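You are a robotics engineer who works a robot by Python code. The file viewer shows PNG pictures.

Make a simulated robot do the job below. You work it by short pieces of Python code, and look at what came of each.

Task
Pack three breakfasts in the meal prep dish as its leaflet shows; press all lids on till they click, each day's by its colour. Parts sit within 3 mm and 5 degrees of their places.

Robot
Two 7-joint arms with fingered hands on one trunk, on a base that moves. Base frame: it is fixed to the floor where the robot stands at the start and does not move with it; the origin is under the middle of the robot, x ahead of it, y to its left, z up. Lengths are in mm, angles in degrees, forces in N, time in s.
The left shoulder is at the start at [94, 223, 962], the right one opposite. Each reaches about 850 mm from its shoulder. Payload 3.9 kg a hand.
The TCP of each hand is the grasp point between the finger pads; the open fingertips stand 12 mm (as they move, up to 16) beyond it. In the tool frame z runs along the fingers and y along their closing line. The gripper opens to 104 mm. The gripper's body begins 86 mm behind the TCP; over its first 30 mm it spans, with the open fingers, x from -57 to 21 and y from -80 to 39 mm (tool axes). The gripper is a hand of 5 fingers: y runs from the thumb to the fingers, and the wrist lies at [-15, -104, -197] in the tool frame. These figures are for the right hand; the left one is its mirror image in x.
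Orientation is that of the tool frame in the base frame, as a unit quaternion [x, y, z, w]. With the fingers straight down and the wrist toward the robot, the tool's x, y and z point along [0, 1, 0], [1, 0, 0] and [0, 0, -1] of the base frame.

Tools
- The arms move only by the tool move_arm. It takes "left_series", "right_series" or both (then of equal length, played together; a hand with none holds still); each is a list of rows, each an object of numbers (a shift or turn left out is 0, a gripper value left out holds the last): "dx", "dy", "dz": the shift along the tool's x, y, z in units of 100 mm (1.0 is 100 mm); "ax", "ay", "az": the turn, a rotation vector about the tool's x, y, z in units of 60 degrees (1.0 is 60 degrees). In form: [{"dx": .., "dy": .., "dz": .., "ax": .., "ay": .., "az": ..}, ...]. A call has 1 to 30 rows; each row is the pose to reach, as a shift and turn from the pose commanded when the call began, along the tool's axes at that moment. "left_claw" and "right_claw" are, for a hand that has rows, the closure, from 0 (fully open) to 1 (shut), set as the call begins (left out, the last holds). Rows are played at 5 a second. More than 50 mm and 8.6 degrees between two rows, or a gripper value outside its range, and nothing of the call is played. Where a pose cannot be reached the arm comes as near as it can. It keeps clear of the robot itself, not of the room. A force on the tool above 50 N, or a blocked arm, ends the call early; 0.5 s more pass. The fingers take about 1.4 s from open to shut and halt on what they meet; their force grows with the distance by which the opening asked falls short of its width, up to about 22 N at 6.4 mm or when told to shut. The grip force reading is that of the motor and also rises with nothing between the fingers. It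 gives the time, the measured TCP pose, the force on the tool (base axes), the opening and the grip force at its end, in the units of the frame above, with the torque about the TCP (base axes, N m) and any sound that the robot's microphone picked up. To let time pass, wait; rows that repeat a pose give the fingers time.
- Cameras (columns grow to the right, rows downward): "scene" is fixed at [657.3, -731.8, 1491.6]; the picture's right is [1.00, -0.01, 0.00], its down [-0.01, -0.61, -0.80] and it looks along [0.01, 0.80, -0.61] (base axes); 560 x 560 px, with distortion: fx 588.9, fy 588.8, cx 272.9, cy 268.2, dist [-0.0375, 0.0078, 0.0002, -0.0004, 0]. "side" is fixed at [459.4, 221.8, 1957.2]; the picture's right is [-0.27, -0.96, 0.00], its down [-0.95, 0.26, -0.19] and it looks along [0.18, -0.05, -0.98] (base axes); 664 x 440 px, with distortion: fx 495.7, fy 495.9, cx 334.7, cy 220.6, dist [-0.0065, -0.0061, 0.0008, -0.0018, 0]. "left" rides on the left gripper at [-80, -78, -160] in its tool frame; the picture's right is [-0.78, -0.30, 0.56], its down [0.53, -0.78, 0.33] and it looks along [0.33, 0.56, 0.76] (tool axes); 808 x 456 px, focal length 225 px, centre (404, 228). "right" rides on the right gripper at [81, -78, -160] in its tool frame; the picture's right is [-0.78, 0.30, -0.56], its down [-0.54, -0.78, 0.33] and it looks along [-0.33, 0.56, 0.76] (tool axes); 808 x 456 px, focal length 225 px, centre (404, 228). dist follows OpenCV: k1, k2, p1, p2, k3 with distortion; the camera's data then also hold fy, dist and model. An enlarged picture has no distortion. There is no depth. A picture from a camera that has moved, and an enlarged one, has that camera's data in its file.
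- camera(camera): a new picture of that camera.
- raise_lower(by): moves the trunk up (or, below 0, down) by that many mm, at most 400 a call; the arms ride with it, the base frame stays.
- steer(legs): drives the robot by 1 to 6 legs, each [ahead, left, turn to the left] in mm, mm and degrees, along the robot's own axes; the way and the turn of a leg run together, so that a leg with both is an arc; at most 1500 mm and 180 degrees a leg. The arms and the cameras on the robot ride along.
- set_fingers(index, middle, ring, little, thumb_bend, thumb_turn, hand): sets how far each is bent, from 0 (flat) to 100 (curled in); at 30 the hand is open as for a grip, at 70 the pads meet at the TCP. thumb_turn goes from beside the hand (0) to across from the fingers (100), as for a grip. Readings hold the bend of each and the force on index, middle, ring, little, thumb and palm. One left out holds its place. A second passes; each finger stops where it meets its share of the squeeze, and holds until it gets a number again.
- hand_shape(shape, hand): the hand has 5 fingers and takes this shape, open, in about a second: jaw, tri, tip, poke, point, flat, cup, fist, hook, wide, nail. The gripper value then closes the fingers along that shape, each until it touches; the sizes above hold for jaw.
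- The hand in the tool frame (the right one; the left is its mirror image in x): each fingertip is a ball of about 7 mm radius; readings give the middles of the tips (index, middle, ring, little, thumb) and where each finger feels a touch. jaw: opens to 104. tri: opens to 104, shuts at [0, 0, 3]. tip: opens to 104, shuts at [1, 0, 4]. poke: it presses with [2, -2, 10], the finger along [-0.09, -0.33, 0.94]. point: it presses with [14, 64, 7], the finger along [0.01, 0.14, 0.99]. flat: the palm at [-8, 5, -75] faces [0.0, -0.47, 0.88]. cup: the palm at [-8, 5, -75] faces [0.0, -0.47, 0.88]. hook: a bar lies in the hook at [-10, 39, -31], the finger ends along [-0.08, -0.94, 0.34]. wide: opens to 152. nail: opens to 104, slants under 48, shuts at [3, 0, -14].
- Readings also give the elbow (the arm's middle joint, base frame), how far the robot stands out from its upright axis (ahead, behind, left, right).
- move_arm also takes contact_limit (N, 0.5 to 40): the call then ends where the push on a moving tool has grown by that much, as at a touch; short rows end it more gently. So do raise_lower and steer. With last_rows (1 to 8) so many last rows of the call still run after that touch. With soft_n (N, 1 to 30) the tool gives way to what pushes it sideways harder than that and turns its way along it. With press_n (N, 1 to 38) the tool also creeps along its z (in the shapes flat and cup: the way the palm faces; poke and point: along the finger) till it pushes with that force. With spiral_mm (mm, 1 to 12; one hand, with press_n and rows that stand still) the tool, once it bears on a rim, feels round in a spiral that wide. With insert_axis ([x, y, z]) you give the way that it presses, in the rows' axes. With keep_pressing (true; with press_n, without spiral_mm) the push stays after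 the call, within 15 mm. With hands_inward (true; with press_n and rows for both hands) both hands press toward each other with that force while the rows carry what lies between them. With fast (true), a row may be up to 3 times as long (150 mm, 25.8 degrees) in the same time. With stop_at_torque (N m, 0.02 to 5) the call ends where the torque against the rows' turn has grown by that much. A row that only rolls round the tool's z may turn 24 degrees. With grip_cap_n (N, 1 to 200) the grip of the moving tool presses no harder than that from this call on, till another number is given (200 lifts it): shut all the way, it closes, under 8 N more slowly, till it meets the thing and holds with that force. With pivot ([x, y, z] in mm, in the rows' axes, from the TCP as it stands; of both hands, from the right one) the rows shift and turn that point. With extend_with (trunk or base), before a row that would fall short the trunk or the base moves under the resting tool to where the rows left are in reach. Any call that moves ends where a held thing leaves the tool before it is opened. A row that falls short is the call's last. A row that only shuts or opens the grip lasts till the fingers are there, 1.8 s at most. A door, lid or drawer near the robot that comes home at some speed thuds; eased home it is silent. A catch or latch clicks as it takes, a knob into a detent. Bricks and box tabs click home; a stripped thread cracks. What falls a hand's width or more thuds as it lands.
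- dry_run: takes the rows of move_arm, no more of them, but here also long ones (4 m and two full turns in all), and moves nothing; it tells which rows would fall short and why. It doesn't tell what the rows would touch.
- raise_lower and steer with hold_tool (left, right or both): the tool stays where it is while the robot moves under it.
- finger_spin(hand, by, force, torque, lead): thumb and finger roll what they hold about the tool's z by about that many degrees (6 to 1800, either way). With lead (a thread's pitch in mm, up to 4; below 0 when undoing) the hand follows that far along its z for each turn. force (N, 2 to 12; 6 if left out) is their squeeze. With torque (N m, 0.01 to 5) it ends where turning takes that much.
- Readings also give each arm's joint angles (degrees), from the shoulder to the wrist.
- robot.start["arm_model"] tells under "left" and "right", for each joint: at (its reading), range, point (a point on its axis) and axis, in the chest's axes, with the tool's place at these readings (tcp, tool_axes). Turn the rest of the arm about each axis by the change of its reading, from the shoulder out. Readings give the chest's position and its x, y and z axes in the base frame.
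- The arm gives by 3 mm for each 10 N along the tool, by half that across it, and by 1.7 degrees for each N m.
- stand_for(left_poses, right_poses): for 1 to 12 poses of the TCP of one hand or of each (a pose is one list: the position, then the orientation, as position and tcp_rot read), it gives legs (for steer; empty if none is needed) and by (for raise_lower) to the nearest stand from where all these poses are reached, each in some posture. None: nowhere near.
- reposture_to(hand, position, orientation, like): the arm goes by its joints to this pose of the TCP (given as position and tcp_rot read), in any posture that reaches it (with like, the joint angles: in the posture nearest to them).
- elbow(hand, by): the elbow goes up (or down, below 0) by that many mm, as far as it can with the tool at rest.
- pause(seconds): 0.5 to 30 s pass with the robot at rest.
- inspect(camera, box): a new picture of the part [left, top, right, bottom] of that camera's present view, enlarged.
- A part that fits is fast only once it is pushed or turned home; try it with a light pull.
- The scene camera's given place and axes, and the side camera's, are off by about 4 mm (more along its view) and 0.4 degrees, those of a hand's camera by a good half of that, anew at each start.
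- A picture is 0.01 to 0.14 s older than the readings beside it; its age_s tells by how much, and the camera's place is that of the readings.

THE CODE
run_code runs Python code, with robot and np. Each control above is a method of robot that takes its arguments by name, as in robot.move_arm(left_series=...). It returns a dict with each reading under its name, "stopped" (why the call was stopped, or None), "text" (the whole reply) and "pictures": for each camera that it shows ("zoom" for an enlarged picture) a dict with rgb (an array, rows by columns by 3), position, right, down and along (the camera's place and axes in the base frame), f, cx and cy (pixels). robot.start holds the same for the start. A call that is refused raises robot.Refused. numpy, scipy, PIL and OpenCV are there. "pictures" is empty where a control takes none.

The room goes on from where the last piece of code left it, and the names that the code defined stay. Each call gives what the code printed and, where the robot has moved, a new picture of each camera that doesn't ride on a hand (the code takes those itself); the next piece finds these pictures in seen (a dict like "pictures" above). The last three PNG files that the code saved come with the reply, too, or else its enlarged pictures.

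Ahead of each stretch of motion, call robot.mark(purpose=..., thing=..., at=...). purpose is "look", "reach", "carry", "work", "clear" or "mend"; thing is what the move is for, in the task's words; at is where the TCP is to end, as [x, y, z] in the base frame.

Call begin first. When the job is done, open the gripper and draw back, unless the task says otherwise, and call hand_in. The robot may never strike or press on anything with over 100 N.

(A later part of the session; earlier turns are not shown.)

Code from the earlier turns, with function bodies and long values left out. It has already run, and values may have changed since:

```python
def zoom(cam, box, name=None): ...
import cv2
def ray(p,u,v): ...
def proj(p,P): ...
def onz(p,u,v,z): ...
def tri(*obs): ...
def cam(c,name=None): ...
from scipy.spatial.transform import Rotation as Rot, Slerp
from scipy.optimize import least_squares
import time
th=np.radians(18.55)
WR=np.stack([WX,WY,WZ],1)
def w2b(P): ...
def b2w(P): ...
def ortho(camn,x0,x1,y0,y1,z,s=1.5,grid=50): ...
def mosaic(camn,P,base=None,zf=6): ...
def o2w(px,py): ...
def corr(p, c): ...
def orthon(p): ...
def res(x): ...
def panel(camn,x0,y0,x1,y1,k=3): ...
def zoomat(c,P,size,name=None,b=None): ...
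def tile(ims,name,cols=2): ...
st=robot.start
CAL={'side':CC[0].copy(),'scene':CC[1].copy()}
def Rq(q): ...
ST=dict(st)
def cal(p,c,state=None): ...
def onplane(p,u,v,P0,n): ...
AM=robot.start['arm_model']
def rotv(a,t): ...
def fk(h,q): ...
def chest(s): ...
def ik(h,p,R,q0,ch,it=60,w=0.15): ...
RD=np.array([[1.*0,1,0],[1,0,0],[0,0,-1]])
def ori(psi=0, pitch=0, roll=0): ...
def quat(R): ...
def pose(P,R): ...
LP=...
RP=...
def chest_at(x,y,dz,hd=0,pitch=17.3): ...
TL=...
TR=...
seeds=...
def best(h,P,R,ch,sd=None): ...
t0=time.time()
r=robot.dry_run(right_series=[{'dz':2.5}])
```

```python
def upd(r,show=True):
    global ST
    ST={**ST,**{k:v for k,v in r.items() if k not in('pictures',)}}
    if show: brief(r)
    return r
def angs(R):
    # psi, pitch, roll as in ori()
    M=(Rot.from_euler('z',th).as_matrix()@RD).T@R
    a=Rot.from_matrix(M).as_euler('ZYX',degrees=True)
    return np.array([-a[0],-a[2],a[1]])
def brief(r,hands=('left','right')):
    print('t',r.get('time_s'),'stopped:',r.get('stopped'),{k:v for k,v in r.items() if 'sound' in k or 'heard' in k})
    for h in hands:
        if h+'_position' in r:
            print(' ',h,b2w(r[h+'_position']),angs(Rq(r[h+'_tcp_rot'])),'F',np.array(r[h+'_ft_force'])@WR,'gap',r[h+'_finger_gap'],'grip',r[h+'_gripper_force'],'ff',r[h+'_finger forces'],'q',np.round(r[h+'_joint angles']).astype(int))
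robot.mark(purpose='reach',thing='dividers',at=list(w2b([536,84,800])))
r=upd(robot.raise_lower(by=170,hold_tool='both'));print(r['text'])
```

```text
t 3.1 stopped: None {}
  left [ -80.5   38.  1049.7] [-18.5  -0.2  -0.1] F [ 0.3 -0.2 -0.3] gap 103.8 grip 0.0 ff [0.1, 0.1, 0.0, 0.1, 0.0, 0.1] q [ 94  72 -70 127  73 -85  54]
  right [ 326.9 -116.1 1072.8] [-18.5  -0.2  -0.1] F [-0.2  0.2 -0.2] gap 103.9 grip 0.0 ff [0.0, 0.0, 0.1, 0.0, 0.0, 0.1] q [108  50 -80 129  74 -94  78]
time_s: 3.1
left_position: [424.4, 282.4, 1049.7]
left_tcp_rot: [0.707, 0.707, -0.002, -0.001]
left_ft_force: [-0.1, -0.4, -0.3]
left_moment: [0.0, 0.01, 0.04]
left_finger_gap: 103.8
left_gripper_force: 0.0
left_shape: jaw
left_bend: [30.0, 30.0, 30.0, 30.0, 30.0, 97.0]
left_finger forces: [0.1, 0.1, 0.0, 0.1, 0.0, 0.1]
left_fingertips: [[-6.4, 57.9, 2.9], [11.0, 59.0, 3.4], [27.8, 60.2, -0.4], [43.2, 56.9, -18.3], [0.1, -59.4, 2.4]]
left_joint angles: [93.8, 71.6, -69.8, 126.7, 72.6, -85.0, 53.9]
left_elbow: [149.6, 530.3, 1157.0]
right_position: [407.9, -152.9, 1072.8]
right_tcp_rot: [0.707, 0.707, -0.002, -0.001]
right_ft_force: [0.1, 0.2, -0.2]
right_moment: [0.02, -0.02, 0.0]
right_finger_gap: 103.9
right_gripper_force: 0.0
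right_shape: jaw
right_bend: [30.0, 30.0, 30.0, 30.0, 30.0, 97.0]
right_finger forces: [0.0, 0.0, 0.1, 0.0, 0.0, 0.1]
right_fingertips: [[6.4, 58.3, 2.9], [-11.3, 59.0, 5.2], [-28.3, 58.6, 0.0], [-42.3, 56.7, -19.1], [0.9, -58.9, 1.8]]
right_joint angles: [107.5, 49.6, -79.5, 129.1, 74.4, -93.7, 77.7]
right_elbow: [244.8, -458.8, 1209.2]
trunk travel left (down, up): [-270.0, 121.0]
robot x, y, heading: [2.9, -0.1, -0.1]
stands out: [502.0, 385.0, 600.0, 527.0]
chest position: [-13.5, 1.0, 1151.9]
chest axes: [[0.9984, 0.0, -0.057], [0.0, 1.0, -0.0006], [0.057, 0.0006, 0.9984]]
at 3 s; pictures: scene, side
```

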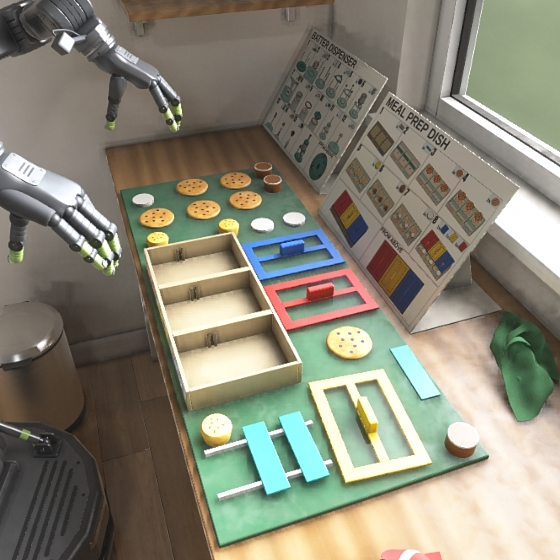

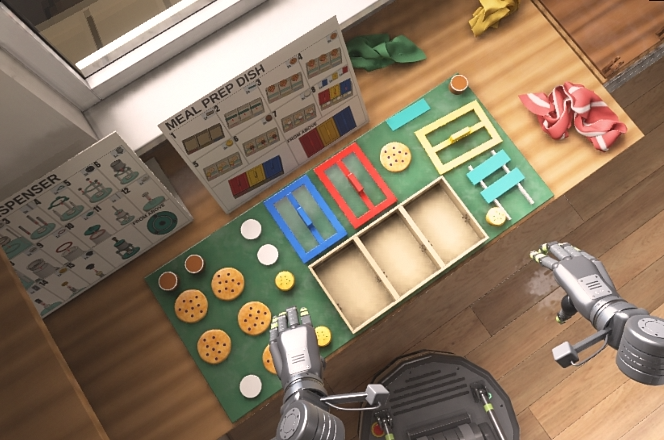

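```python
def chest_at(x,y,hd=0):
    Rz=Rot.from_euler('z',np.degrees(th)+hd,degrees=True).as_matrix()
    return w2b([x,y,0])+Rz@np.array([-16.4,1,1152]),Rz@Rot.from_euler('y',3.3,degrees=True).as_matrix()
TR.pop('blue');TL['blue']=([55,285,812],ori(-90));TL['lid3']=([313,92,855],ori(-90));TR['red']=([200,285,812],ori(90));TL['up1']=([60,69,910],ori(0));TR['up']=([430,33,890],ori(0))
sd={h:[ST[h+'_joint angles']]+seeds[:2] for h in('left','right')}
for x,y in [(175,-310),(175,-330),(175,-350),(195,-340)]:
    ch=chest_at(x,y);print(x,y)
    for h,T in(('left',TL),('right',TR)):
        print('  ',h,{k:(lambda o:round(o[2]) if o[1]<1.5 else 'X%d'%o[1])(best(h,*v,ch,sd[h])) for k,v in T.items()})
```

```text
175 -310
   left {'div1': 13, 'div3': 18, 'cupFL': 47, 'pan': 68, 'cl3': 24, 'panin1': 31, 'cup3in': 26, 'cup1in': 12, 'egg1in': 6, 'ho': 27, 'egg1b': 12, 'egg3in': 32, 'blue': 38, 'lid3': 32, 'up1': 8}
   right {'d1': 23, 'd3': 56, 'cup3': 51, 'lid1': 36, 'lid3': 37, 'pan3': 31, 'ho': 24, 'egg1in': 30, 'egg3in': 12, 'egg3': 6, 'cup3in': 12, 'red': 30, 'up': 'X4'}
175 -330
   left {'div1': 17, 'div3': 18, 'cupFL': 36, 'pan': 69, 'cl3': 27, 'panin1': 35, 'cup3in': 26, 'cup1in': 16, 'egg1in': 9, 'ho': 28, 'egg1b': 15, 'egg3in': 35, 'blue': 22, 'lid3': 31, 'up1': 12}
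   right {'d1': 26, 'd3': 47, 'cup3': 41, 'lid1': 35, 'lid3': 42, 'pan3': 35, 'ho': 26, 'egg1in': 31, 'egg3in': 15, 'egg3': 9, 'cup3in': 15, 'red': 5, 'up': 3}
175 -350
   left {'div1': 20, 'div3': 19, 'cupFL': 20, 'pan': 62, 'cl3': 30, 'panin1': 40, 'cup3in': 26, 'cup1in': 20, 'egg1in': 12, 'ho': 28, 'egg1b': 19, 'egg3in': 36, 'blue': 'X13', 'lid3': 30, 'up1': 16}
   right {'d1': 30, 'd3': 35, 'cup3': 27, 'lid1': 34, 'lid3': 47, 'pan3': 39, 'ho': 29, 'egg1in': 31, 'egg3in': 19, 'egg3': 13, 'cup3in': 19, 'red': 'X59', 'up': 7}
195 -340
   left {'div1': 17, 'div3': 22, 'cupFL': 21, 'pan': 62, 'cl3': 31, 'panin1': 37, 'cup3in': 30, 'cup1in': 17, 'egg1in': 9, 'ho': 28, 'egg1b': 17, 'egg3in': 34, 'blue': 'X3', 'lid3': 34, 'up1': 12}
   right {'d1': 26, 'd3': 43, 'cup3': 39, 'lid1': 31, 'lid3': 44, 'pan3': 37, 'ho': 28, 'egg1in': 27, 'egg3in': 18, 'egg3': 11, 'cup3in': 17, 'red': 'X10', 'up': 4}
at 3 s; pictures: none, as the robot has not moved
```

```python
robot.mark(purpose='reach',thing='dividers',at=list(w2b([536,84,800])))
r=upd(robot.steer(legs=[[145,-100,18.65]]));print(r['robot x, y, heading'],b2w(r['robot x, y, heading'][:2]+[0]),r['chest position'])
L1=cam('left','a.png');R1=cam('right','b.png')
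```

```text
t 5.1 stopped: None {}
  left [-111.9   98.6 1050.7] [ 0.4 -0.2  0. ] F [ 0.5 -0.3  0. ] gap 103.8 grip 0.0 ff [0.0, 0.1, 0.1, 0.0, 0.1, 0.0] q [ 94  72 -70 127  73 -85  54]
  right [ 323.8   85.  1073.6] [ 0.4 -0.3 -0. ] F [ 0.3 -0.2  0.2] gap 103.9 grip 0.1 ff [0.1, 0.0, 0.0, 0.1, 0.0, 0.0] q [108  50 -80 129  74 -94  78]
[159.6, -71.1, 18.9] [ 170.4 -325.5    0. ] [148.9, -76.3, 1153.2]
at 5 s; pictures: scene, side, a.png, b.png
```

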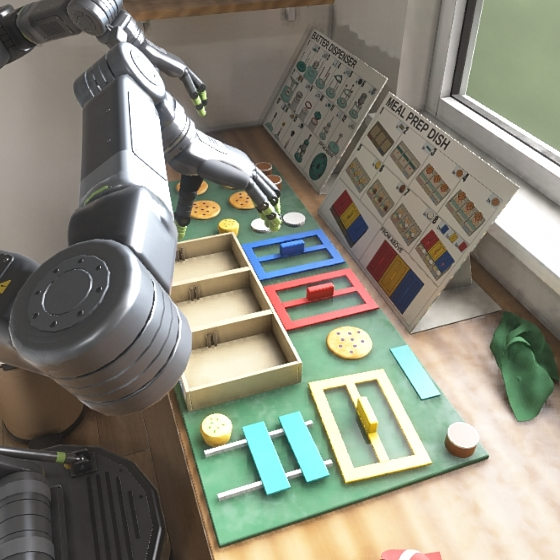

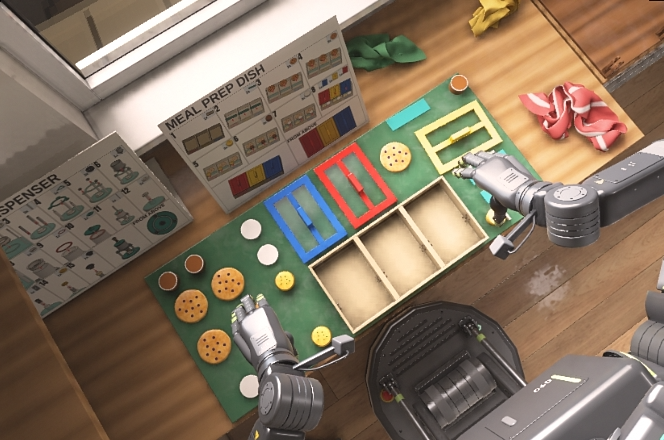

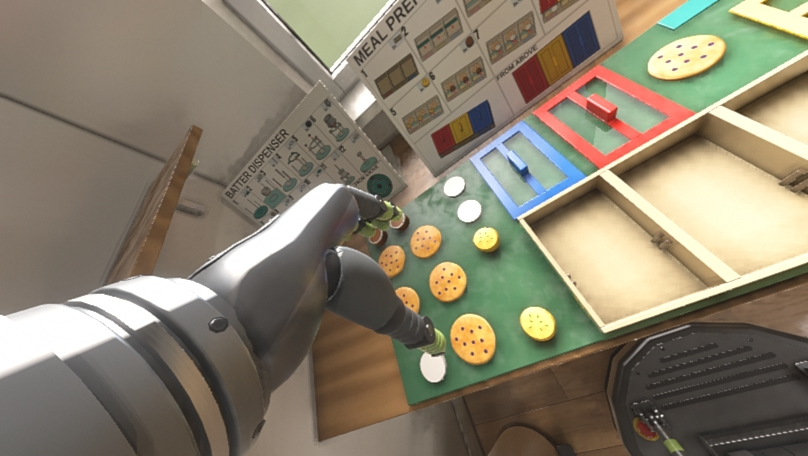

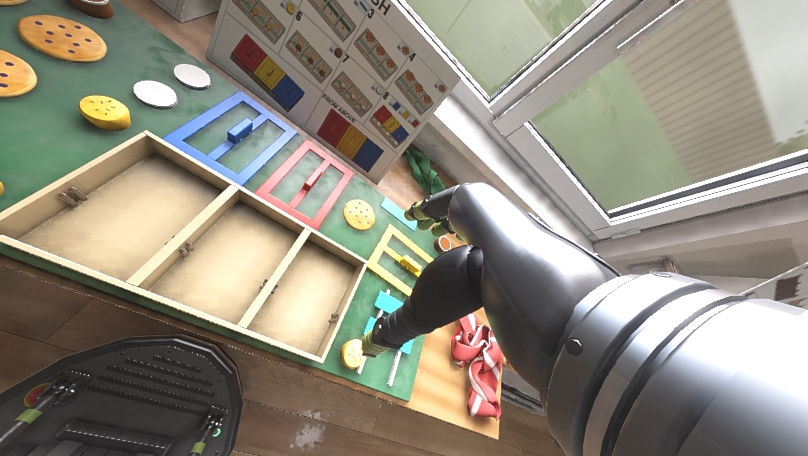

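```python
from scipy.ndimage import gaussian_filter1d, map_coordinates
class View:
    def __init__(s,c,zf=None):
        s.c=c;s.b=cam(c);s.state=dict(ST);s.t={};s.zf=zf or (6 if c in('side','scene') else 3);s.tm=ST['time_s']
        s.H,s.W=s.b['rgb'].shape[:2];s.d=np.zeros(6)
    def cp(s,p=None,C=None):
        p=p or s.b;C=CAL[s.c] if C is None else C
        if s.c in('side','scene'): return corr(p,C)
        R=Rq(s.state[s.c+'_tcp_rot']);return corr(p,np.r_[R@C[:3],R@C[3:]]+s.d)
    def tile(s,i,j):
        if (i,j) not in s.t:
            if ST['time_s']!=s.tm: return None
            w=s.W/s.zf;h=s.H/s.zf
            l=min(max((i-.5/.7+.5)*w*.7,0),s.W-w);t=min(max((j-.5/.7+.5)*h*.7,0),s.H-h)
            s.t[i,j]=zoom(s.c,[l,t,l+w,t+h])
        return s.t[i,j]
    def sample(s,Pc,Q):
        # Pc: n x 3 (work frame) choose the tile; Q: n x ... x 3 are sampled
        b=s.cp();B=w2b(Pc);uv=proj(b,B)
        ok=((B-b['position'])@b['along']>10)&(uv[:,0]>1)&(uv[:,0]<s.W-2)&(uv[:,1]>1)&(uv[:,1]<s.H-2)
        ij=np.floor(uv/np.array([s.W,s.H])*s.zf/.7).astype(int)
        out=np.zeros(Q.shape,np.float32)
        for i,j in set(map(tuple,ij[ok])):
            m=ok&(ij[:,0]==i)&(ij[:,1]==j);z=s.tile(i,j)
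            if z is None: ok[m]=False;continue
            q=proj(s.cp(z),w2b(Q[m]))
            for k in range(3): out[m,...,k]=map_coordinates(z['rgb'][...,k].astype(np.float32),[q[...,1],q[...,0]],order=1,mode='nearest')
        return out,ok
    def norm(s,Pw,C=None):
        b=s.cp(C=C);q=w2b(Pw)-b['position'];z=q@b['along']
        return np.stack([q@b['right']/z,q@b['down']/z],-1),z
    def edges(s,P,T,rng=3,thr=6,score=None):
        b=s.cp();V=P-b2w(b['position']);V/=np.linalg.norm(V,axis=1)[:,None]
        N=np.cross(T,V);N/=np.linalg.norm(N,axis=1)[:,None]
        d=np.arange(-rng-1,rng+1.01,.1)
        Q=P[:,None,None]+N[:,None,None]*d[None,:,None,None]+T[:,None,None]*np.linspace(-1,1,5)[None,None,:,None]
        col,ok=s.sample(P,Q);col=col.mean(2)
        if score is not None: col=score(col)[...,None]
        g=np.linalg.norm(gaussian_filter1d(col,2.5,axis=1,order=1),axis=2)*10
        gw=(g*np.exp(-.5*(d/rng)**2*1.5))[:,10:-10];k=gw.argmax(1)+10;i=np.arange(len(P))
        for _ in range(3): k=np.clip(k+np.where(g[i,k+1]>g[i,k],1,np.where(g[i,k-1]>g[i,k],-1,0)),2,len(d)-3)
        ok&=(g[i,k]>thr)&(abs(d[k])<rng)
        o,z=s.norm(P+N*d[k][:,None]);t=s.norm(P+N*d[k][:,None]+T)[0]-o
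        n=np.stack([-t[:,1],t[:,0]],1);n/=np.linalg.norm(n,axis=1)[:,None]
        sc=1/np.abs(((s.norm(P+N*(d[k][:,None]+1))[0]-o)*n).sum(1))
        return dict(ok=ok,o=o,n=n*sc[:,None],g=g[i,k])
    def resid(s,P,e,C=None): return (((s.norm(P,C)[0]-e['o'])*e['n']).sum(1))[e['ok']]
    def ortho(s,x0,x1,y0,y1,z,k=4):
        X,Y=np.meshgrid(np.arange(x0,x1,1/k),np.arange(y1,y0,-1/k));P=np.stack([X,Y,X*0+z],-1).reshape(-1,3)
        return np.clip(s.sample(P,P)[0],0,255).astype(np.uint8).reshape(X.shape+(3,))
    def look(s,P,size,over=None,col=(255,0,255)):
        z=s.cp(zoomat(s.c,w2b(P),size,b=s.b));im=z['rgb'].copy()
        if over is not None:
            for u in proj(z,w2b(over)):
                if np.all(np.abs(u)<5000): cv2.circle(im,(int(round(u[0])),int(round(u[1]))),1,col,-1)
        z['shown']=im;return z
def seg(a,b,step=6,m=3):
    a=np.array(a,float);b=np.array(b,float);L=np.linalg.norm(b-a);t=(b-a)/L
    return a,b,t
def segs(lst,ns):
    P=[];T=[]
    for (a,b),n in zip(lst,ns):
        a=np.array(a,float);b=np.array(b,float);u=np.linspace(.06,.94,n)[:,None]
        P.append(a+(b-a)*u);T.append(np.tile((b-a)/np.linalg.norm(b-a),(n,1)))
    return np.concatenate(P),np.concatenate(T)
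def rect(x0,x1,y0,y1,z=0): return [((x0,y0,z),(x1,y0,z)),((x1,y0,z),(x1,y1,z)),((x1,y1,z),(x0,y1,z)),((x0,y1,z),(x0,y0,z))]
def place(PT,x):
    R=Rot.from_euler('ZYX',[x[3]]+list(x[4:6] if len(x)>5 else [0,0]),degrees=True).as_matrix()
    return PT[0]@R.T+np.array(x[:3]),PT[1]@R.T
def dishm(x,dims=None):
    L,Wd,t=DD if dims is None else dims
    l=rect(-L/2,L/2,-Wd/2,Wd/2);ns=[30,14,30,14]
    for c in(-1,0,1):
        l+=rect(c*L/3-L/6+t,c*L/3+L/6-t,-Wd/2+t,Wd/2-t);ns+=[8,12,8,12]
    return place(segs(l,ns),x)
def fit(model,x0,views,rngs=(3,1.5,1),free=None,thr=6,prior=None,score=None,verbose=True):
    x=np.array(x0,float);free=list(range(len(x))) if free is None else free
    for rg in rngs:
        E=[v.edges(*model(x),rng=rg,thr=thr,score=score) for v in views]
        def f(y):
            z=x.copy();z[free]=y;P=model(z)[0]
            return np.concatenate([v.resid(P,e) for v,e in zip(views,E)]+[(y-np.array(x0,float)[free])*(0.02 if prior is None else np.array(prior))])
        so=least_squares(f,x[free],loss='cauchy',f_scale=max(.25,rg/5));x[free]=so.x
    if verbose:
        P=model(x)[0];print(np.round(x,2).tolist(),[(v.c,int(e['ok'].sum()),round(float(np.median(np.abs(v.resid(P,e)))),2) if e['ok'].any() else None) for v,e in zip(views,E)])
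    return x,E
DD=np.array([380,180,6.]);DISH=np.array([186.2,92,835.3,0.15])
VL=View('left');VR=View('right');VS=View('scene');VD=View('side')
for v in(VL,VR,VS,VD): fit(dishm,DISH,[v],rngs=(4,2,1))
tile([VL.look([60,92,835],250,dishm(DISH)[0])['shown'],VR.look([186,92,835],350,dishm(DISH)[0])['shown']],'a.png')
```

```text
[186.37, 93.15, 833.9, 0.05] [('left', 129, 0.11)]
[184.75, 92.67, 835.95, 0.19] [('right', 204, 0.21)]
[185.9, 92.72, 835.5, 0.17] [('scene', 167, 0.15)]
[186.08, 92.74, 834.67, 0.13] [('side', 207, 0.18)]
at 5 s; pictures: a.png
```

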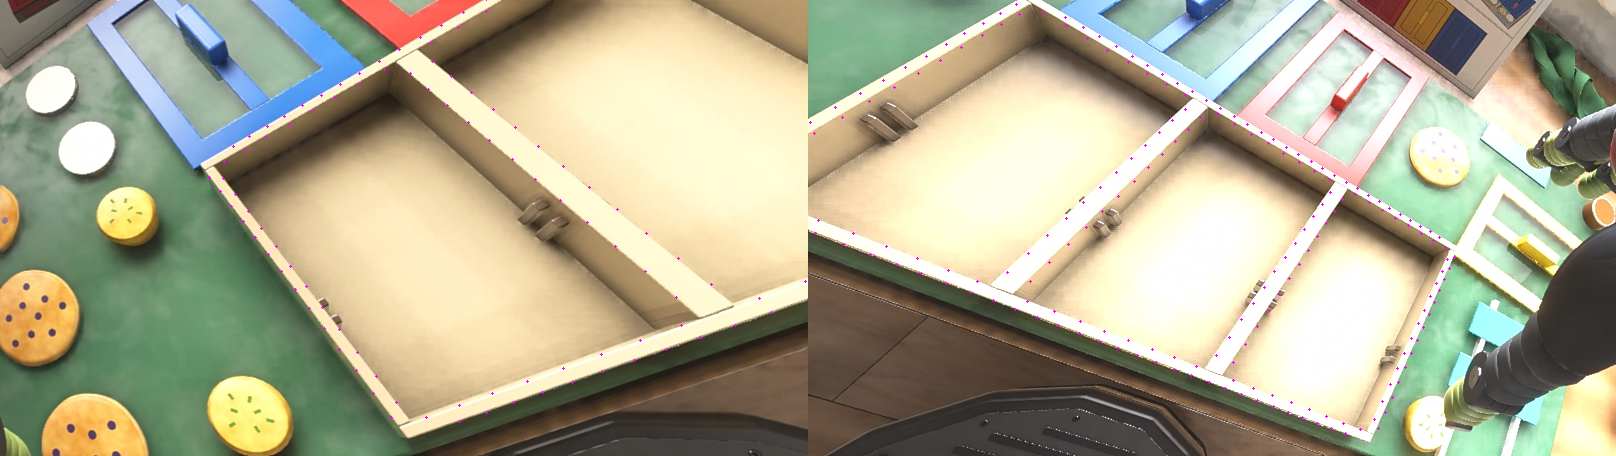

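```python
BAV=[]
def addba(v,model=None,x=None):
    x,E=fit(dishm,DISH,[v],rngs=(3,1.5,1));BAV.append((v,E[0]));return x
for v in(VL,VR,VS,VD): addba(v)
def ba(apply=True,dims=True):
    global DISH,DD
    cs=['side','scene','left','right'];hv=[v for v,e in BAV if v.c in('left','right')]
    x0=np.r_[np.concatenate([CAL[c] for c in cs]),DISH,DD,np.concatenate([v.d for v in hv])]
    def f(x):
        P=dishm(x[24:28],x[28:31])[0];r=[]
        for k,v in enumerate(hv): v.d=x[31+6*k:37+6*k];r+=[v.d[:3]/.4,v.d[3:]/.07]
        for v,e in BAV:
            j=cs.index(v.c);q=v.resid(P,e,x[6*j:6*j+6])/.3;r.append(q/np.sqrt(1+q*q/2)*.5)
        for j,c in enumerate(cs):
            s=1 if j<2 else .55
            r+=[x[6*j:6*j+3]/(3*s),x[6*j+3:6*j+6]/(.3*s)]
            if j>=2: r+=[(x[6*j:6*j+3]-CAL0[c][:3])/1.5,(x[6*j+3:6*j+6]-CAL0[c][3:])/.15]
        return np.concatenate(r)
    so=least_squares(f,x0);x=so.x;f(x)
    print('dish',np.round(x[24:31],2).tolist());print({c:np.round(x[6*j:6*j+6],2).tolist() for j,c in enumerate(cs)})
    print('view errs',[(v.c[0],np.round(v.d[:3],1).tolist(),np.round(v.d[3:],2).tolist()) for v in hv])
    if apply:
        for j,c in enumerate(cs): CAL[c]=x[6*j:6*j+6].copy()
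        DISH=x[24:28].copy();DD=x[28:31].copy()
CAL0={k:v.copy() for k,v in CAL.items()}
ba()
def platem(x,dims=None):
    L,Wd=x[6:8] if len(x)>6 else PD[:2]
    return place(segs(rect(-L/2,L/2,-Wd/2,Wd/2),[18,7,18,7]),x)
PD=np.array([113,32.5,4])
cyan=lambda c:(c[...,1]+c[...,2])/2-c[...,0]*0+0
V2,_=fit(platem,[492.4,84,802,0.1,0,0,113,32.5],[VS,VD,VR],free=[0,1,2,3,6,7])
V1,_=fit(platem,[492.4,139.5,802,0.1,0,0,113,32.5],[VS,VD,VR],free=[0,1,2,3,6,7])
V3,_=fit(platem,[414.3,361,793.3,-2.3,0,0,113,32.5],[VS,VD,VR],free=[0,1,2,3,6,7])
robot.mark(purpose='reach',thing='near divider on the rails',at=list(w2b([536,84,798])))
r=upd(robot.hand_shape(shape='tip',hand='right'));print(r['right_fingertips'],r['right_bend'])
r=upd(robot.hand_shape(shape='tri',hand='left'));print(r['left_fingertips'],r['left_bend'])
a=zoomat('scene',np.array(ST['right_position'])+[-10,0,40],200)
b=zoomat('scene',np.array(ST['left_position'])+[-10,0,40],220)
c=zoomat('right',np.array(ST['right_position'])+[0,0,10],200)
d=zoomat('left',np.array(ST['left_position'])+[0,0,10],200)
tile([a,b,c,d],'a.png')
```

```text
[186.38, 93.15, 833.89, 0.05] [('left', 129, 0.11)]
[184.75, 92.66, 835.99, 0.19] [('right', 204, 0.21)]
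[185.9, 92.72, 835.48, 0.14] [('scene', 168, 0.16)]
[186.08, 92.75, 834.6, 0.14] [('side', 207, 0.19)]
dish [185.88, 92.54, 834.86, 0.11, 379.64, 180.72, 5.81]
{'side': [0.68, 0.5, -1.04, 0.23, -0.16, -0.14], 'scene': [0.57, 1.84, 1.74, -0.02, 0.08, 0.03], 'left': [1.05, -0.96, -0.56, 0.1, 0.03, 0.05], 'right': [-2.12, 0.31, 0.55, -0.14, -0.15, 0.03]}
view errs [('l', [-0.1, 0.1, 0.1], [-0.01, 0.01, 0.0]), ('r', [0.1, -0.1, -0.1], [-0.04, -0.02, -0.01])]
[492.53, 84.04, 801.49, 0.16, 0.0, 0.0, 112.93, 32.63] [('scene', 50, 0.02), ('side', 27, 0.3), ('right', 37, 0.18)]
[492.37, 139.55, 801.33, 0.02, 0.0, 0.0, 112.93, 32.72] [('scene', 50, 0.05), ('side', 29, 0.32), ('right', 28, 0.24)]
[414.12, 361.34, 792.45, -2.52, 0.0, 0.0, 112.25, 32.6] [('scene', 50, 0.1), ('side', 50, 0.09), ('right', 47, 0.09)]
t 6.0 stopped: None {}
  left [-112.3   97.2 1050.4] [ 0.4 -0.1 -0.1] F [-0.7  0.2  0.1] gap 103.8 grip 0.1 ff [0.1, 0.1, 0.0, 0.0, 0.0, 0.0] q [ 94  72 -70 127  73 -85  54]
  right [ 322.9   82.9 1074.4] [ 0.4 -0.2 -0.1] F [-0.1 -0.2  0.5] gap 103.1 grip 0.0 ff [0.1, 0.1, 0.0, 0.0, 0.0, 0.1] q [108  50 -80 129  74 -94  78]
[[1.2, 58.3, 3.1], [-8.4, -3.4, -46.7], [-25.3, -6.4, -52.1], [-35.9, -8.7, -55.3], [0.9, -58.9, 1.8]] [31.0, 92.0, 93.0, 92.0, 30.0, 97.0]
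t 6.9 stopped: None {}
  left [-112.3   97.2 1050.4] [ 0.4 -0.1 -0.1] F [ 0.3 -1.1  0.1] gap 101.9 grip 0.0 ff [0.0, 0.0, 0.0, 0.0, 0.1, 0.0] q [ 94  72 -70 127  73 -85  54]
  right [ 322.9   83.  1074.3] [ 0.4 -0.2 -0.1] F [ 1.3 -0.1  0.9] gap 103.9 grip 0.1 ff [0.0, 0.0, 0.0, 0.0, 0.1, 0.0] q [108  50 -80 129  74 -94  78]
[[-8.7, 57.3, 2.3], [8.8, 59.4, 4.2], [25.9, -5.9, -49.9], [37.6, -9.1, -54.9], [0.1, -59.4, 2.4]] [31.0, 30.0, 92.0, 92.0, 30.0, 97.0]
at 7 s; pictures: scene, side, a.png
```

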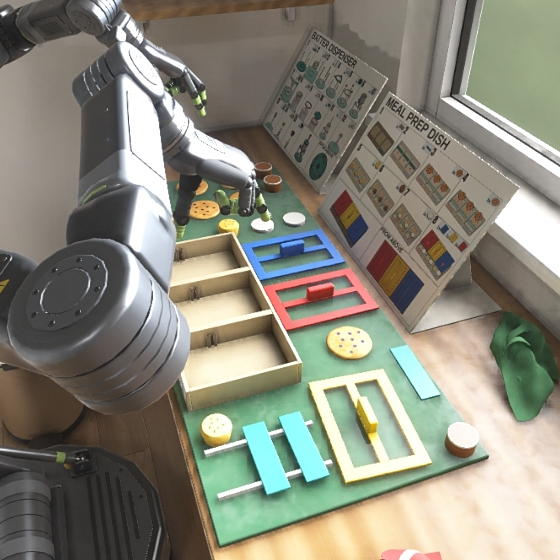

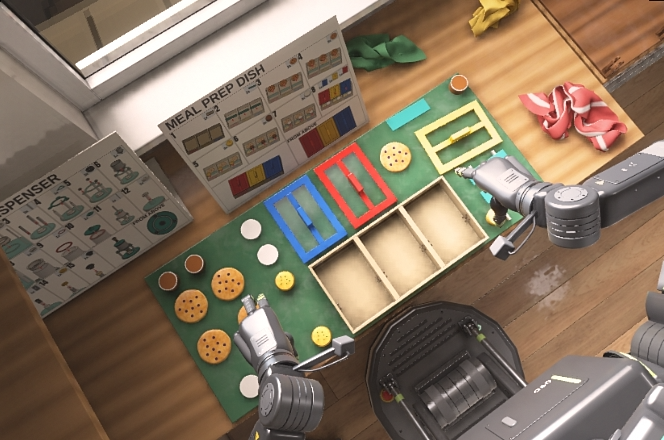

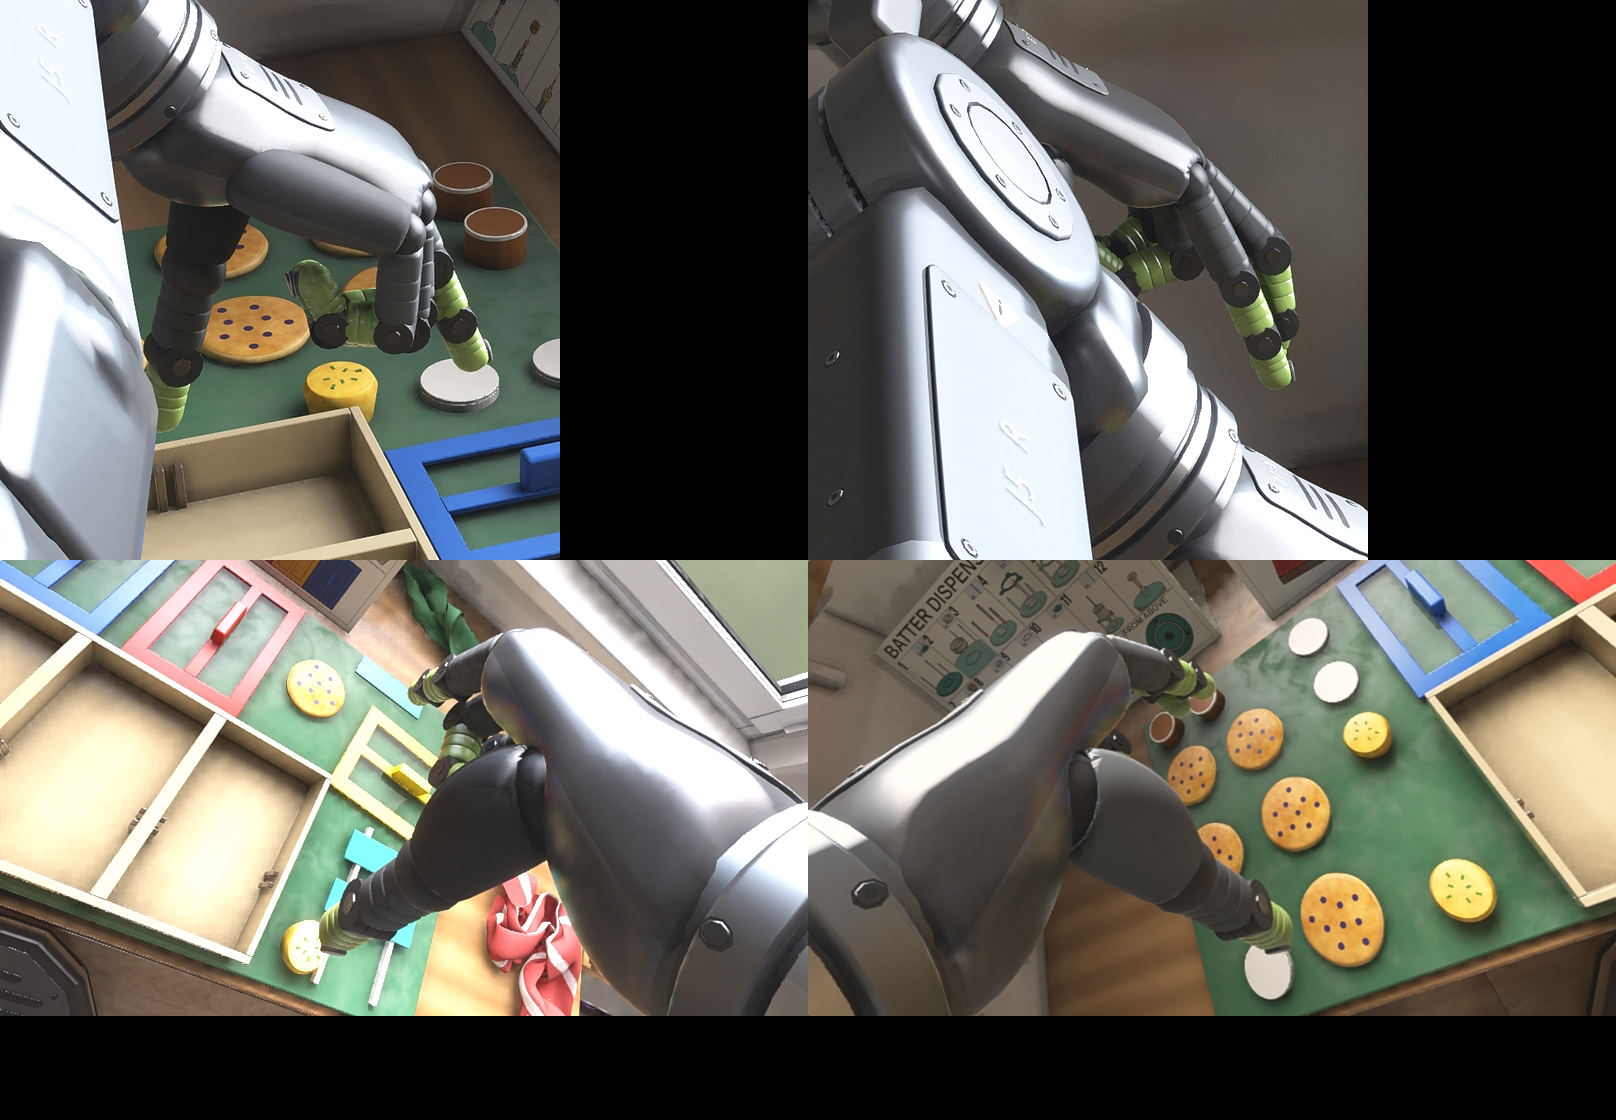

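```python
def cur(h): return b2w(ST[h+'_position']),Rq(ST[h+'_tcp_rot'])
def dense(start,wps,blend=40):
    Ps=[np.array(start[0],float)];Rs=[start[1]]
    for w in wps: Ps.append(np.array(w[0],float));Rs.append(Rs[-1] if len(w)<2 or w[1] is None else w[1])
    n=len(Ps);sl=Slerp(np.arange(n),Rot.from_matrix(np.array(Rs)))
    L=[max(np.linalg.norm(Ps[i+1]-Ps[i]),1e-6) for i in range(n-1)]
    def lin(u):
        i=min(int(u),n-2);return Ps[i]+(Ps[i+1]-Ps[i])*(u-i)
    U=np.linspace(0,n-1,200*(n-1)+1);P=np.array([lin(u) for u in U])
    for i in range(1,n-1):
        b=wps[i-1][2] if len(wps[i-1])>2 else blend
        a=min(b/L[i-1],.5);c=min(b/L[i],.5)
        if a<=0: continue
        m=(U>=i-a)&(U<=i+c);t=np.where(U[m]<i,(U[m]-(i-a))/a/2,.5+(U[m]-i)/c/2)[:,None]
        P[m]=(1-t)**2*lin(i-a)+2*t*(1-t)*Ps[i]+t*t*lin(i+c)
    return U,P,sl
def plan(h,wps,v=40,w=7.6,n=None,start=None,ramp=(1.5,2.5),blend=40):
    U,P,sl=dense(start or cur(h),wps,blend);R=sl(U)
    ds=np.maximum(np.linalg.norm(np.diff(P,axis=0),axis=1)/v,np.degrees((R[1:]*R[:-1].inv()).magnitude())/w)+1e-9
    S=np.r_[0,np.cumsum(ds)]
    N=n or max(1,int(np.ceil(S[-1]+(sum(ramp)/2 if S[-1]>.5 else S[-1]))))
    t=np.linspace(0,N,400);vel=np.minimum(1,np.minimum(t/ramp[0]+.02,(N-t)/ramp[1]+.02));c=np.cumsum(vel);c=(c-c[0])/(c[-1]-c[0])
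    s=np.interp(np.arange(1,N+1),t,c)*S[-1];u=np.clip(np.interp(s,S,U),0,U[-1]);u[-1]=U[-1]
    return [(np.array([np.interp(x,U,P[:,k]) for k in range(3)]),sl(x).as_matrix()) for x in u]
def rows(h,poses,start=None):
    p0,R0=start or cur(h);out=[]
    for p,R in poses:
        d=R0.T@(w2b(p)-w2b(p0))/100;a=np.degrees(Rot.from_matrix(R0.T@R).as_rotvec())/60
        out.append(dict(zip(('dx','dy','dz','ax','ay','az'),map(float,np.r_[d,a]))))
    return out
def claw(gap): return float(np.clip(1-gap/104,0,1))
LAST={}
def go(left=None,right=None,lg=None,rg=None,dry=False,v=40,w=7.6,n=None,hold=0,ramp=(1.5,2.5),blend=40,show=True,**kw):
    W={h:x for h,x in(('left',left),('right',right)) if x is not None}
    W={h:(x if len(x) else [cur(h)]) for h,x in W.items()}
    N=n or max(len(plan(h,x,v,w,ramp=ramp,blend=blend)) for h,x in W.items())
    a={}
    for h,x in W.items():
        ps=plan(h,x,v,w,n=N,ramp=ramp,blend=blend);ps+=ps[-1:]*hold;a[h+'_series']=rows(h,ps);LAST[h]=ps
    if dry:
        r=robot.dry_run(**a);print(N,'rows;',r['text'][:900]);return r
    if lg is not None: a['left_claw']=claw(lg)
    if rg is not None: a['right_claw']=claw(rg)
    r=robot.move_arm(**a,**kw);upd(r,False)
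    if show: brief(r,list(W))
    extra=[l for l in r['text'].split('\n') if l.split(':')[0] not in robot.start]
    if extra: print('  >>',extra)
    return r
def tips(h):
    p,R=cur(h);return b2w(w2b(p)+np.array(ST[h+'_fingertips'])@R.T)
go(left=[([170,70,1040],ori(0))],right=[([536,84,900],ori(0)),([536,84,826],ori(0))],dry=True)
```

```text
11 rows; every row is in reach
left fingertips at the last pose, as now bent (base frame): [[592.0, 64.0, 1039.0], [588.0, 82.0, 1038.0], [520.0, 77.0, 1092.0], [514.0, 86.0, 1098.0], [479.0, 35.0, 1040.0]]
right fingertips at the last pose, as now bent (base frame): [[719.0, -268.0, 825.0], [663.0, -297.0, 874.0], [666.0, -314.0, 882.0], [668.0, -324.0, 888.0], [608.0, -307.0, 825.0]]
at 7 s; pictures: scene, side
```

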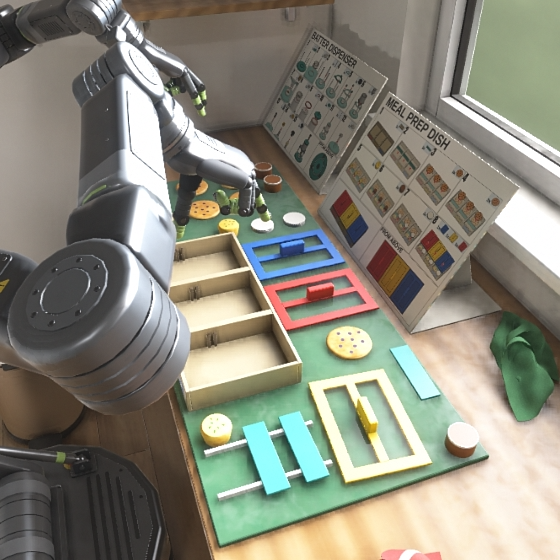

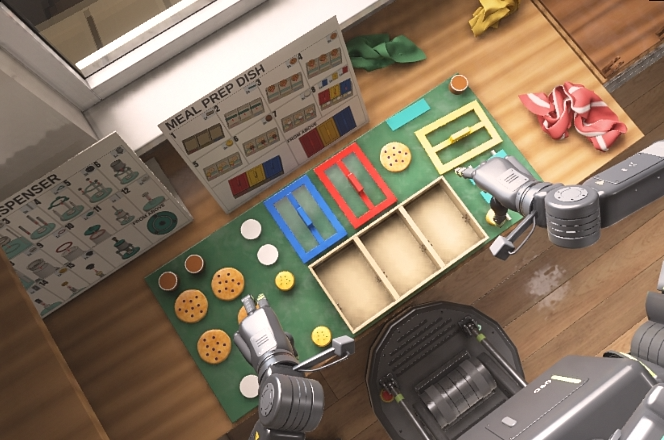

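```python
robot.mark(purpose='reach',thing='near divider on the rails',at=list(w2b([536,84,826])))
go(left=[([200,70,1020],ori(0))],right=[([536,84,900],ori(0)),([536,84,826],ori(0))],lg=30,rg=42)
print(ST['right_fingertips'],ST['left_fingertips']);print(tips('right'))
VL=View('left');VR=View('right');VS=View('scene');VD=View('side')
addba(VL);addba(VR)
x,_=fit(platem,V2,[VR],free=[0,1,2,3]);x,_=fit(platem,V1,[VR],free=[0,1,2,3])
tp=tips('right')[[0,4]]
tile([VR.look([520,84,805],130,np.r_[platem(V2)[0],tp])['shown'],VS.look([530,84,835],130,tp)['shown'],VD.look([520,84,835],180,tp)['shown'],VL.look(cur('left')[0],150,tips('left'))['shown']],'a.png')
```

```text
t 10.3 stopped: None {}
  left [ 199.    69.7 1022.7] [ 0.  -0.2  0.1] F [-1.2  0.4  0.2] gap 29.5 grip 0.0 ff [0.1, 0.0, 0.0, 0.1, 0.0, 0.0] q [102  14 -86 118  65 -99 100]
  right [536.1  82.4 826.9] [0.  0.  0.2] F [ 0.4  0.5 -0.3] gap 39.8 grip 0.0 ff [0.1, 0.1, 0.1, 0.0, 0.0, 0.0] q [ 74  84 -96 122  41 -45  59]
  >> ["left joints allow a turn about the tool's z of: [240.0, -110.0]", "right joints allow a turn about the tool's z of: [120.0, -20.0]"]
[[0.0, 28.1, 3.9], [-9.9, -2.2, -47.2], [-25.1, -6.9, -55.4], [-36.6, -8.5, -61.4], [0.3, -28.8, 2.8]] [[-7.7, 22.4, 3.6], [8.0, 21.9, 4.5], [25.2, -8.8, -56.4], [36.2, -7.9, -61.2], [0.0, -23.4, 3.7]]
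[[536.1 110.5 823. ]
 [546.1  80.2 874.1]
 [561.3  75.5 882.2]
 [572.8  73.9 888.2]
 [535.8  53.6 824.1]]
[183.86, 92.03, 835.94, 0.14] [('left', 187, 0.11)]
[179.01, 102.4, 826.67, 0.08] [('right', 34, 0.09)]
[490.78, 83.72, 801.7, 0.1, 0.0, 0.0, 112.93, 32.63] [('right', 49, 0.07)]
[490.72, 140.67, 799.67, -0.0, 0.0, 0.0, 112.93, 32.72] [('right', 50, 0.05)]
at 10 s; pictures: scene, side, a.png
```

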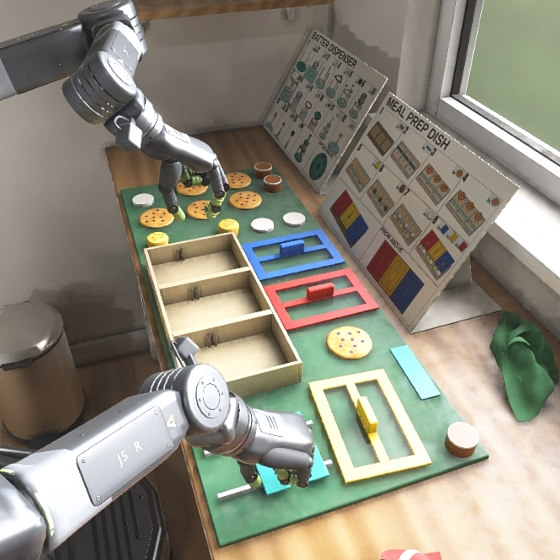

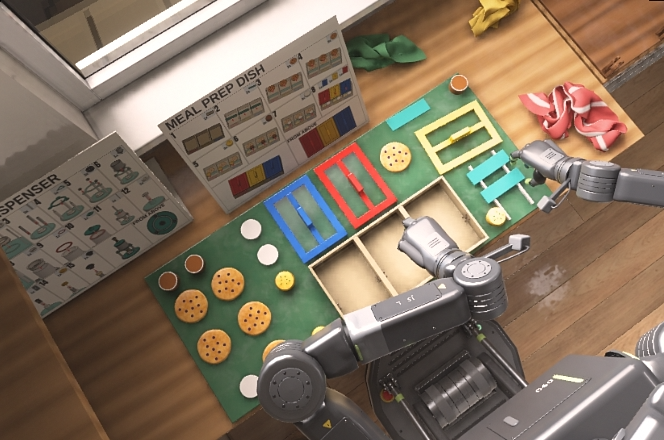

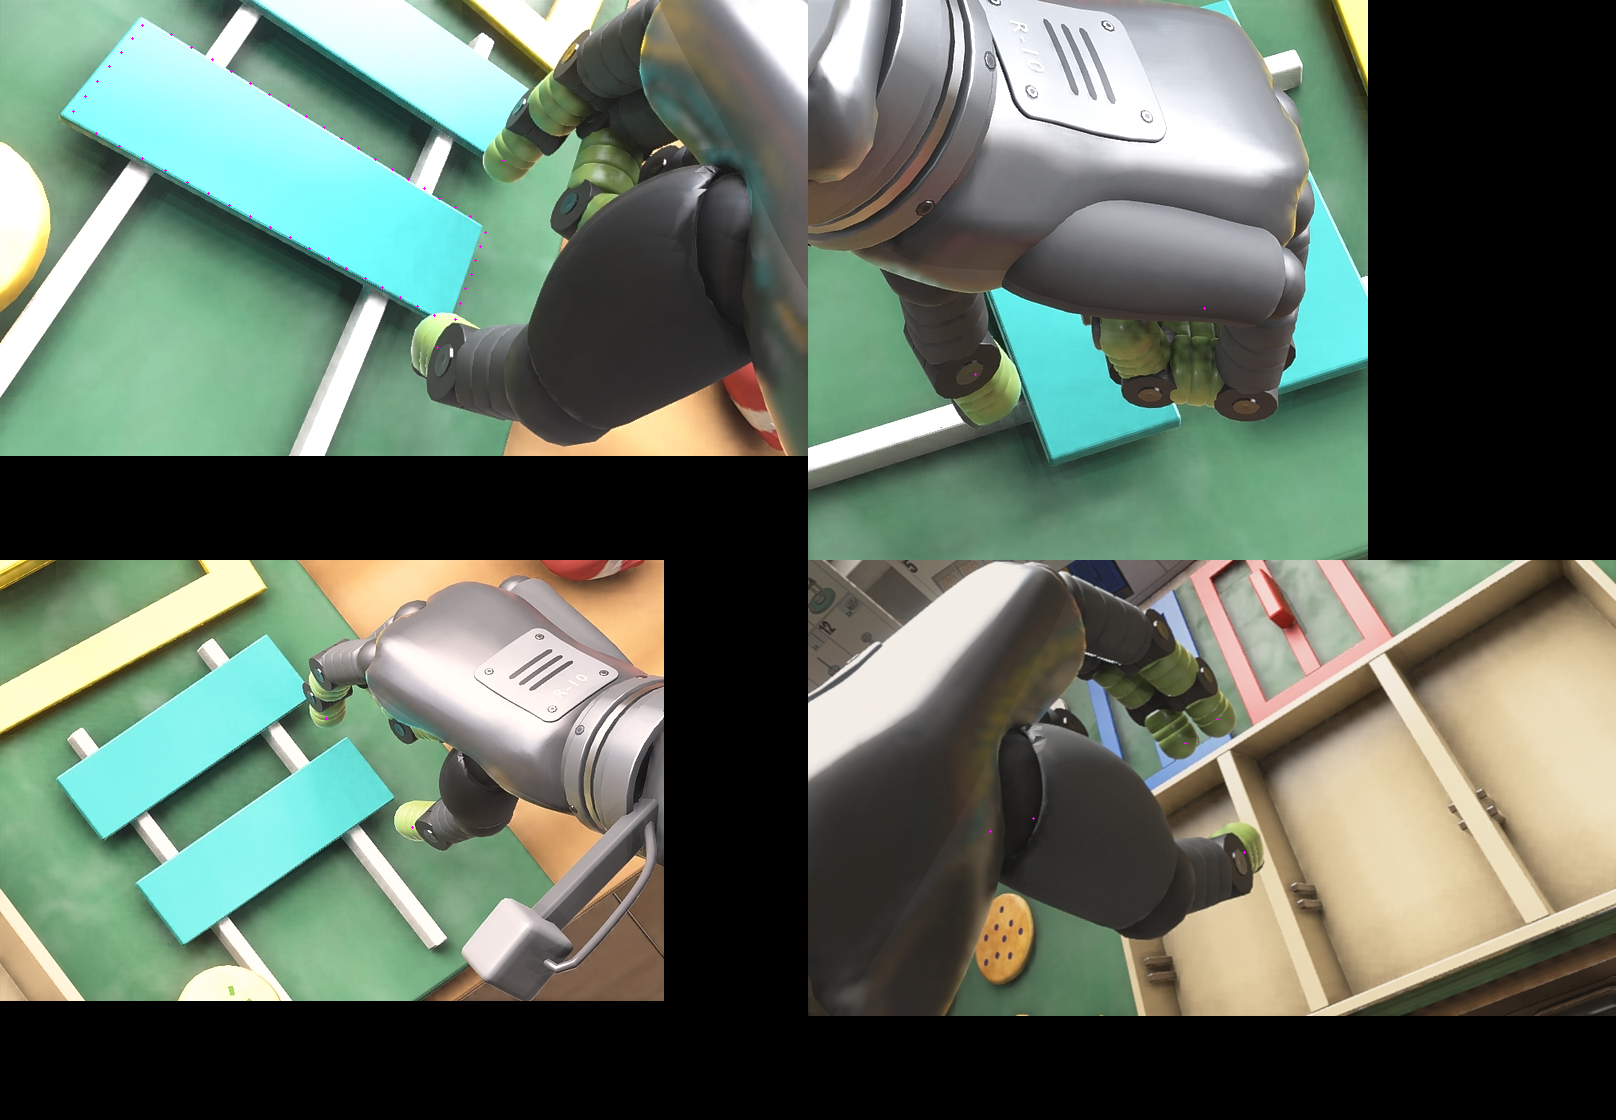

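```python
BAV.pop()
OBJ={'dish':[lambda x:dishm(x[:4],x[4:]),np.r_[DISH,DD],[0,1,2,3,4,5,6]],'V2':[platem,V2,[0,1,2,3]],'V1':[platem,V1,[0,1,2,3]],'V3':[platem,V3,[0,1,2,3]]}
BAV=[(v,'dish',e) for v,e in BAV]
def addba(v,name='dish',rngs=(3,1.5,1),free=[0,1,2,3],x0=None):
    m,x,_=OBJ[name];x,E=fit(m,x if x0 is None else x0,[v],rngs=rngs,free=free);BAV.append((v,name,E[0]));return x
for v in(VR,VS,VD):
    for n in('V1','V2'): addba(v,n)
for v in(VS,VD): addba(v,'V3')
def ba(apply=True):
    global DISH,DD
    cs=['side','scene','left','right'];hv=list({id(v):v for v,n,e in BAV if v.c in('left','right')}.values())
    on=list({n for v,n,e in BAV});off={};k=24
    for n in on: off[n]=k;k+=len(OBJ[n][2])
    x0=np.concatenate([CAL[c] for c in cs]+[OBJ[n][1][OBJ[n][2]] for n in on]+[v.d for v in hv])
    def getx(x,n):
        y=OBJ[n][1].copy();y[OBJ[n][2]]=x[off[n]:off[n]+len(OBJ[n][2])];return y
    def f(x):
        P={n:OBJ[n][0](getx(x,n))[0] for n in on};r=[]
        for i,v in enumerate(hv): v.d=x[k+6*i:k+6+6*i];r+=[v.d[:3]/.4,v.d[3:]/.07]
        for v,n,e in BAV:
            j=cs.index(v.c);q=v.resid(P[n],e,x[6*j:6*j+6])/.3;r.append(q/np.sqrt(1+q*q/2)*.5)
        for j,c in enumerate(cs):
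            s=1 if j<2 else .55
            r+=[x[6*j:6*j+3]/(3*s),x[6*j+3:6*j+6]/(.3*s)]
        return np.concatenate(r)
    so=least_squares(f,x0,max_nfev=12);x=so.x;f(x)
    print({n:np.round(getx(x,n)[OBJ[n][2]],2).tolist() for n in on});print({c:np.round(x[6*j:6*j+6],2).tolist() for j,c in enumerate(cs)})
    print('view errs',[(v.c[0],np.round(v.d[:3]@WR,1).tolist(),round(float(np.linalg.norm(v.d[3:])),2)) for v in hv])
    for j,c in enumerate(cs): CAL[c]=x[6*j:6*j+6].copy()
    for n in on: OBJ[n][1]=getx(x,n)
    DISH=OBJ['dish'][1][:4].copy();DD=OBJ['dish'][1][4:].copy()
ba()
def tool(h,Pb): return (np.asarray(Pb)-np.array(ST[h+'_position']))@Rq(ST[h+'_tcp_rot'])
def intool(h,T): return b2w(np.array(ST[h+'_position'])+np.asarray(T,float)@Rq(ST[h+'_tcp_rot']).T)
zr=VR.look(intool('right',[0,0,-10]),100,tips('right')[[0,4]]);zd=VD.look(intool('right',[0,0,-10]),110,tips('right')[[0,4]]);zs=VS.look(intool('right',[0,0,-10]),110,tips('right')[[0,4]])
tile([zr['shown'],zd['shown'],zs['shown']],'a.png')
```

```text
[490.72, 140.67, 799.67, -0.0, 0.0, 0.0, 112.93, 32.72] [('right', 50, 0.05)]
[490.78, 83.72, 801.7, 0.1, 0.0, 0.0, 112.93, 32.63] [('right', 49, 0.07)]
[492.34, 139.71, 801.45, -0.49, 0.0, 0.0, 112.93, 32.72] [('scene', 41, 0.21)]
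[486.88, 86.28, 792.02, -0.49, 0.0, 0.0, 112.93, 32.63] [('scene', 38, 0.17)]
[493.08, 139.69, 800.29, 0.19, 0.0, 0.0, 112.93, 32.72] [('side', 50, 0.02)]
[492.7, 84.21, 801.04, 0.22, 0.0, 0.0, 112.93, 32.63] [('side', 50, 0.08)]
[413.64, 361.84, 791.8, -2.5, 0.0, 0.0, 112.25, 32.6] [('scene', 50, 0.02)]
[413.12, 360.33, 796.02, -2.51, 0.0, 0.0, 112.25, 32.6] [('side', 50, 0.0)]
{'V1': [491.5, 139.05, 802.19, 0.07], 'V3': [413.57, 360.46, 793.38, -2.54], 'dish': [185.29, 92.16, 835.56, 0.08, 379.08, 180.46, 5.78], 'V2': [491.33, 83.74, 802.13, 0.11]}
{'side': [-0.05, -0.03, -1.75, 0.27, -0.18, -0.17], 'scene': [0.21, 3.26, 1.84, -0.04, 0.11, 0.02], 'left': [1.21, -0.73, -0.26, 0.13, -0.06, 0.1], 'right': [-2.11, 0.46, 0.26, -0.08, -0.15, 0.06]}
view errs [('l', [-0.4, -0.1, 0.2], 0.05), ('r', [-0.2, 0.0, -0.1], 0.01), ('l', [0.4, 0.1, -0.2], 0.06), ('r', [0.3, 0.0, 0.1], 0.04)]
at 10 s; pictures: a.png
```

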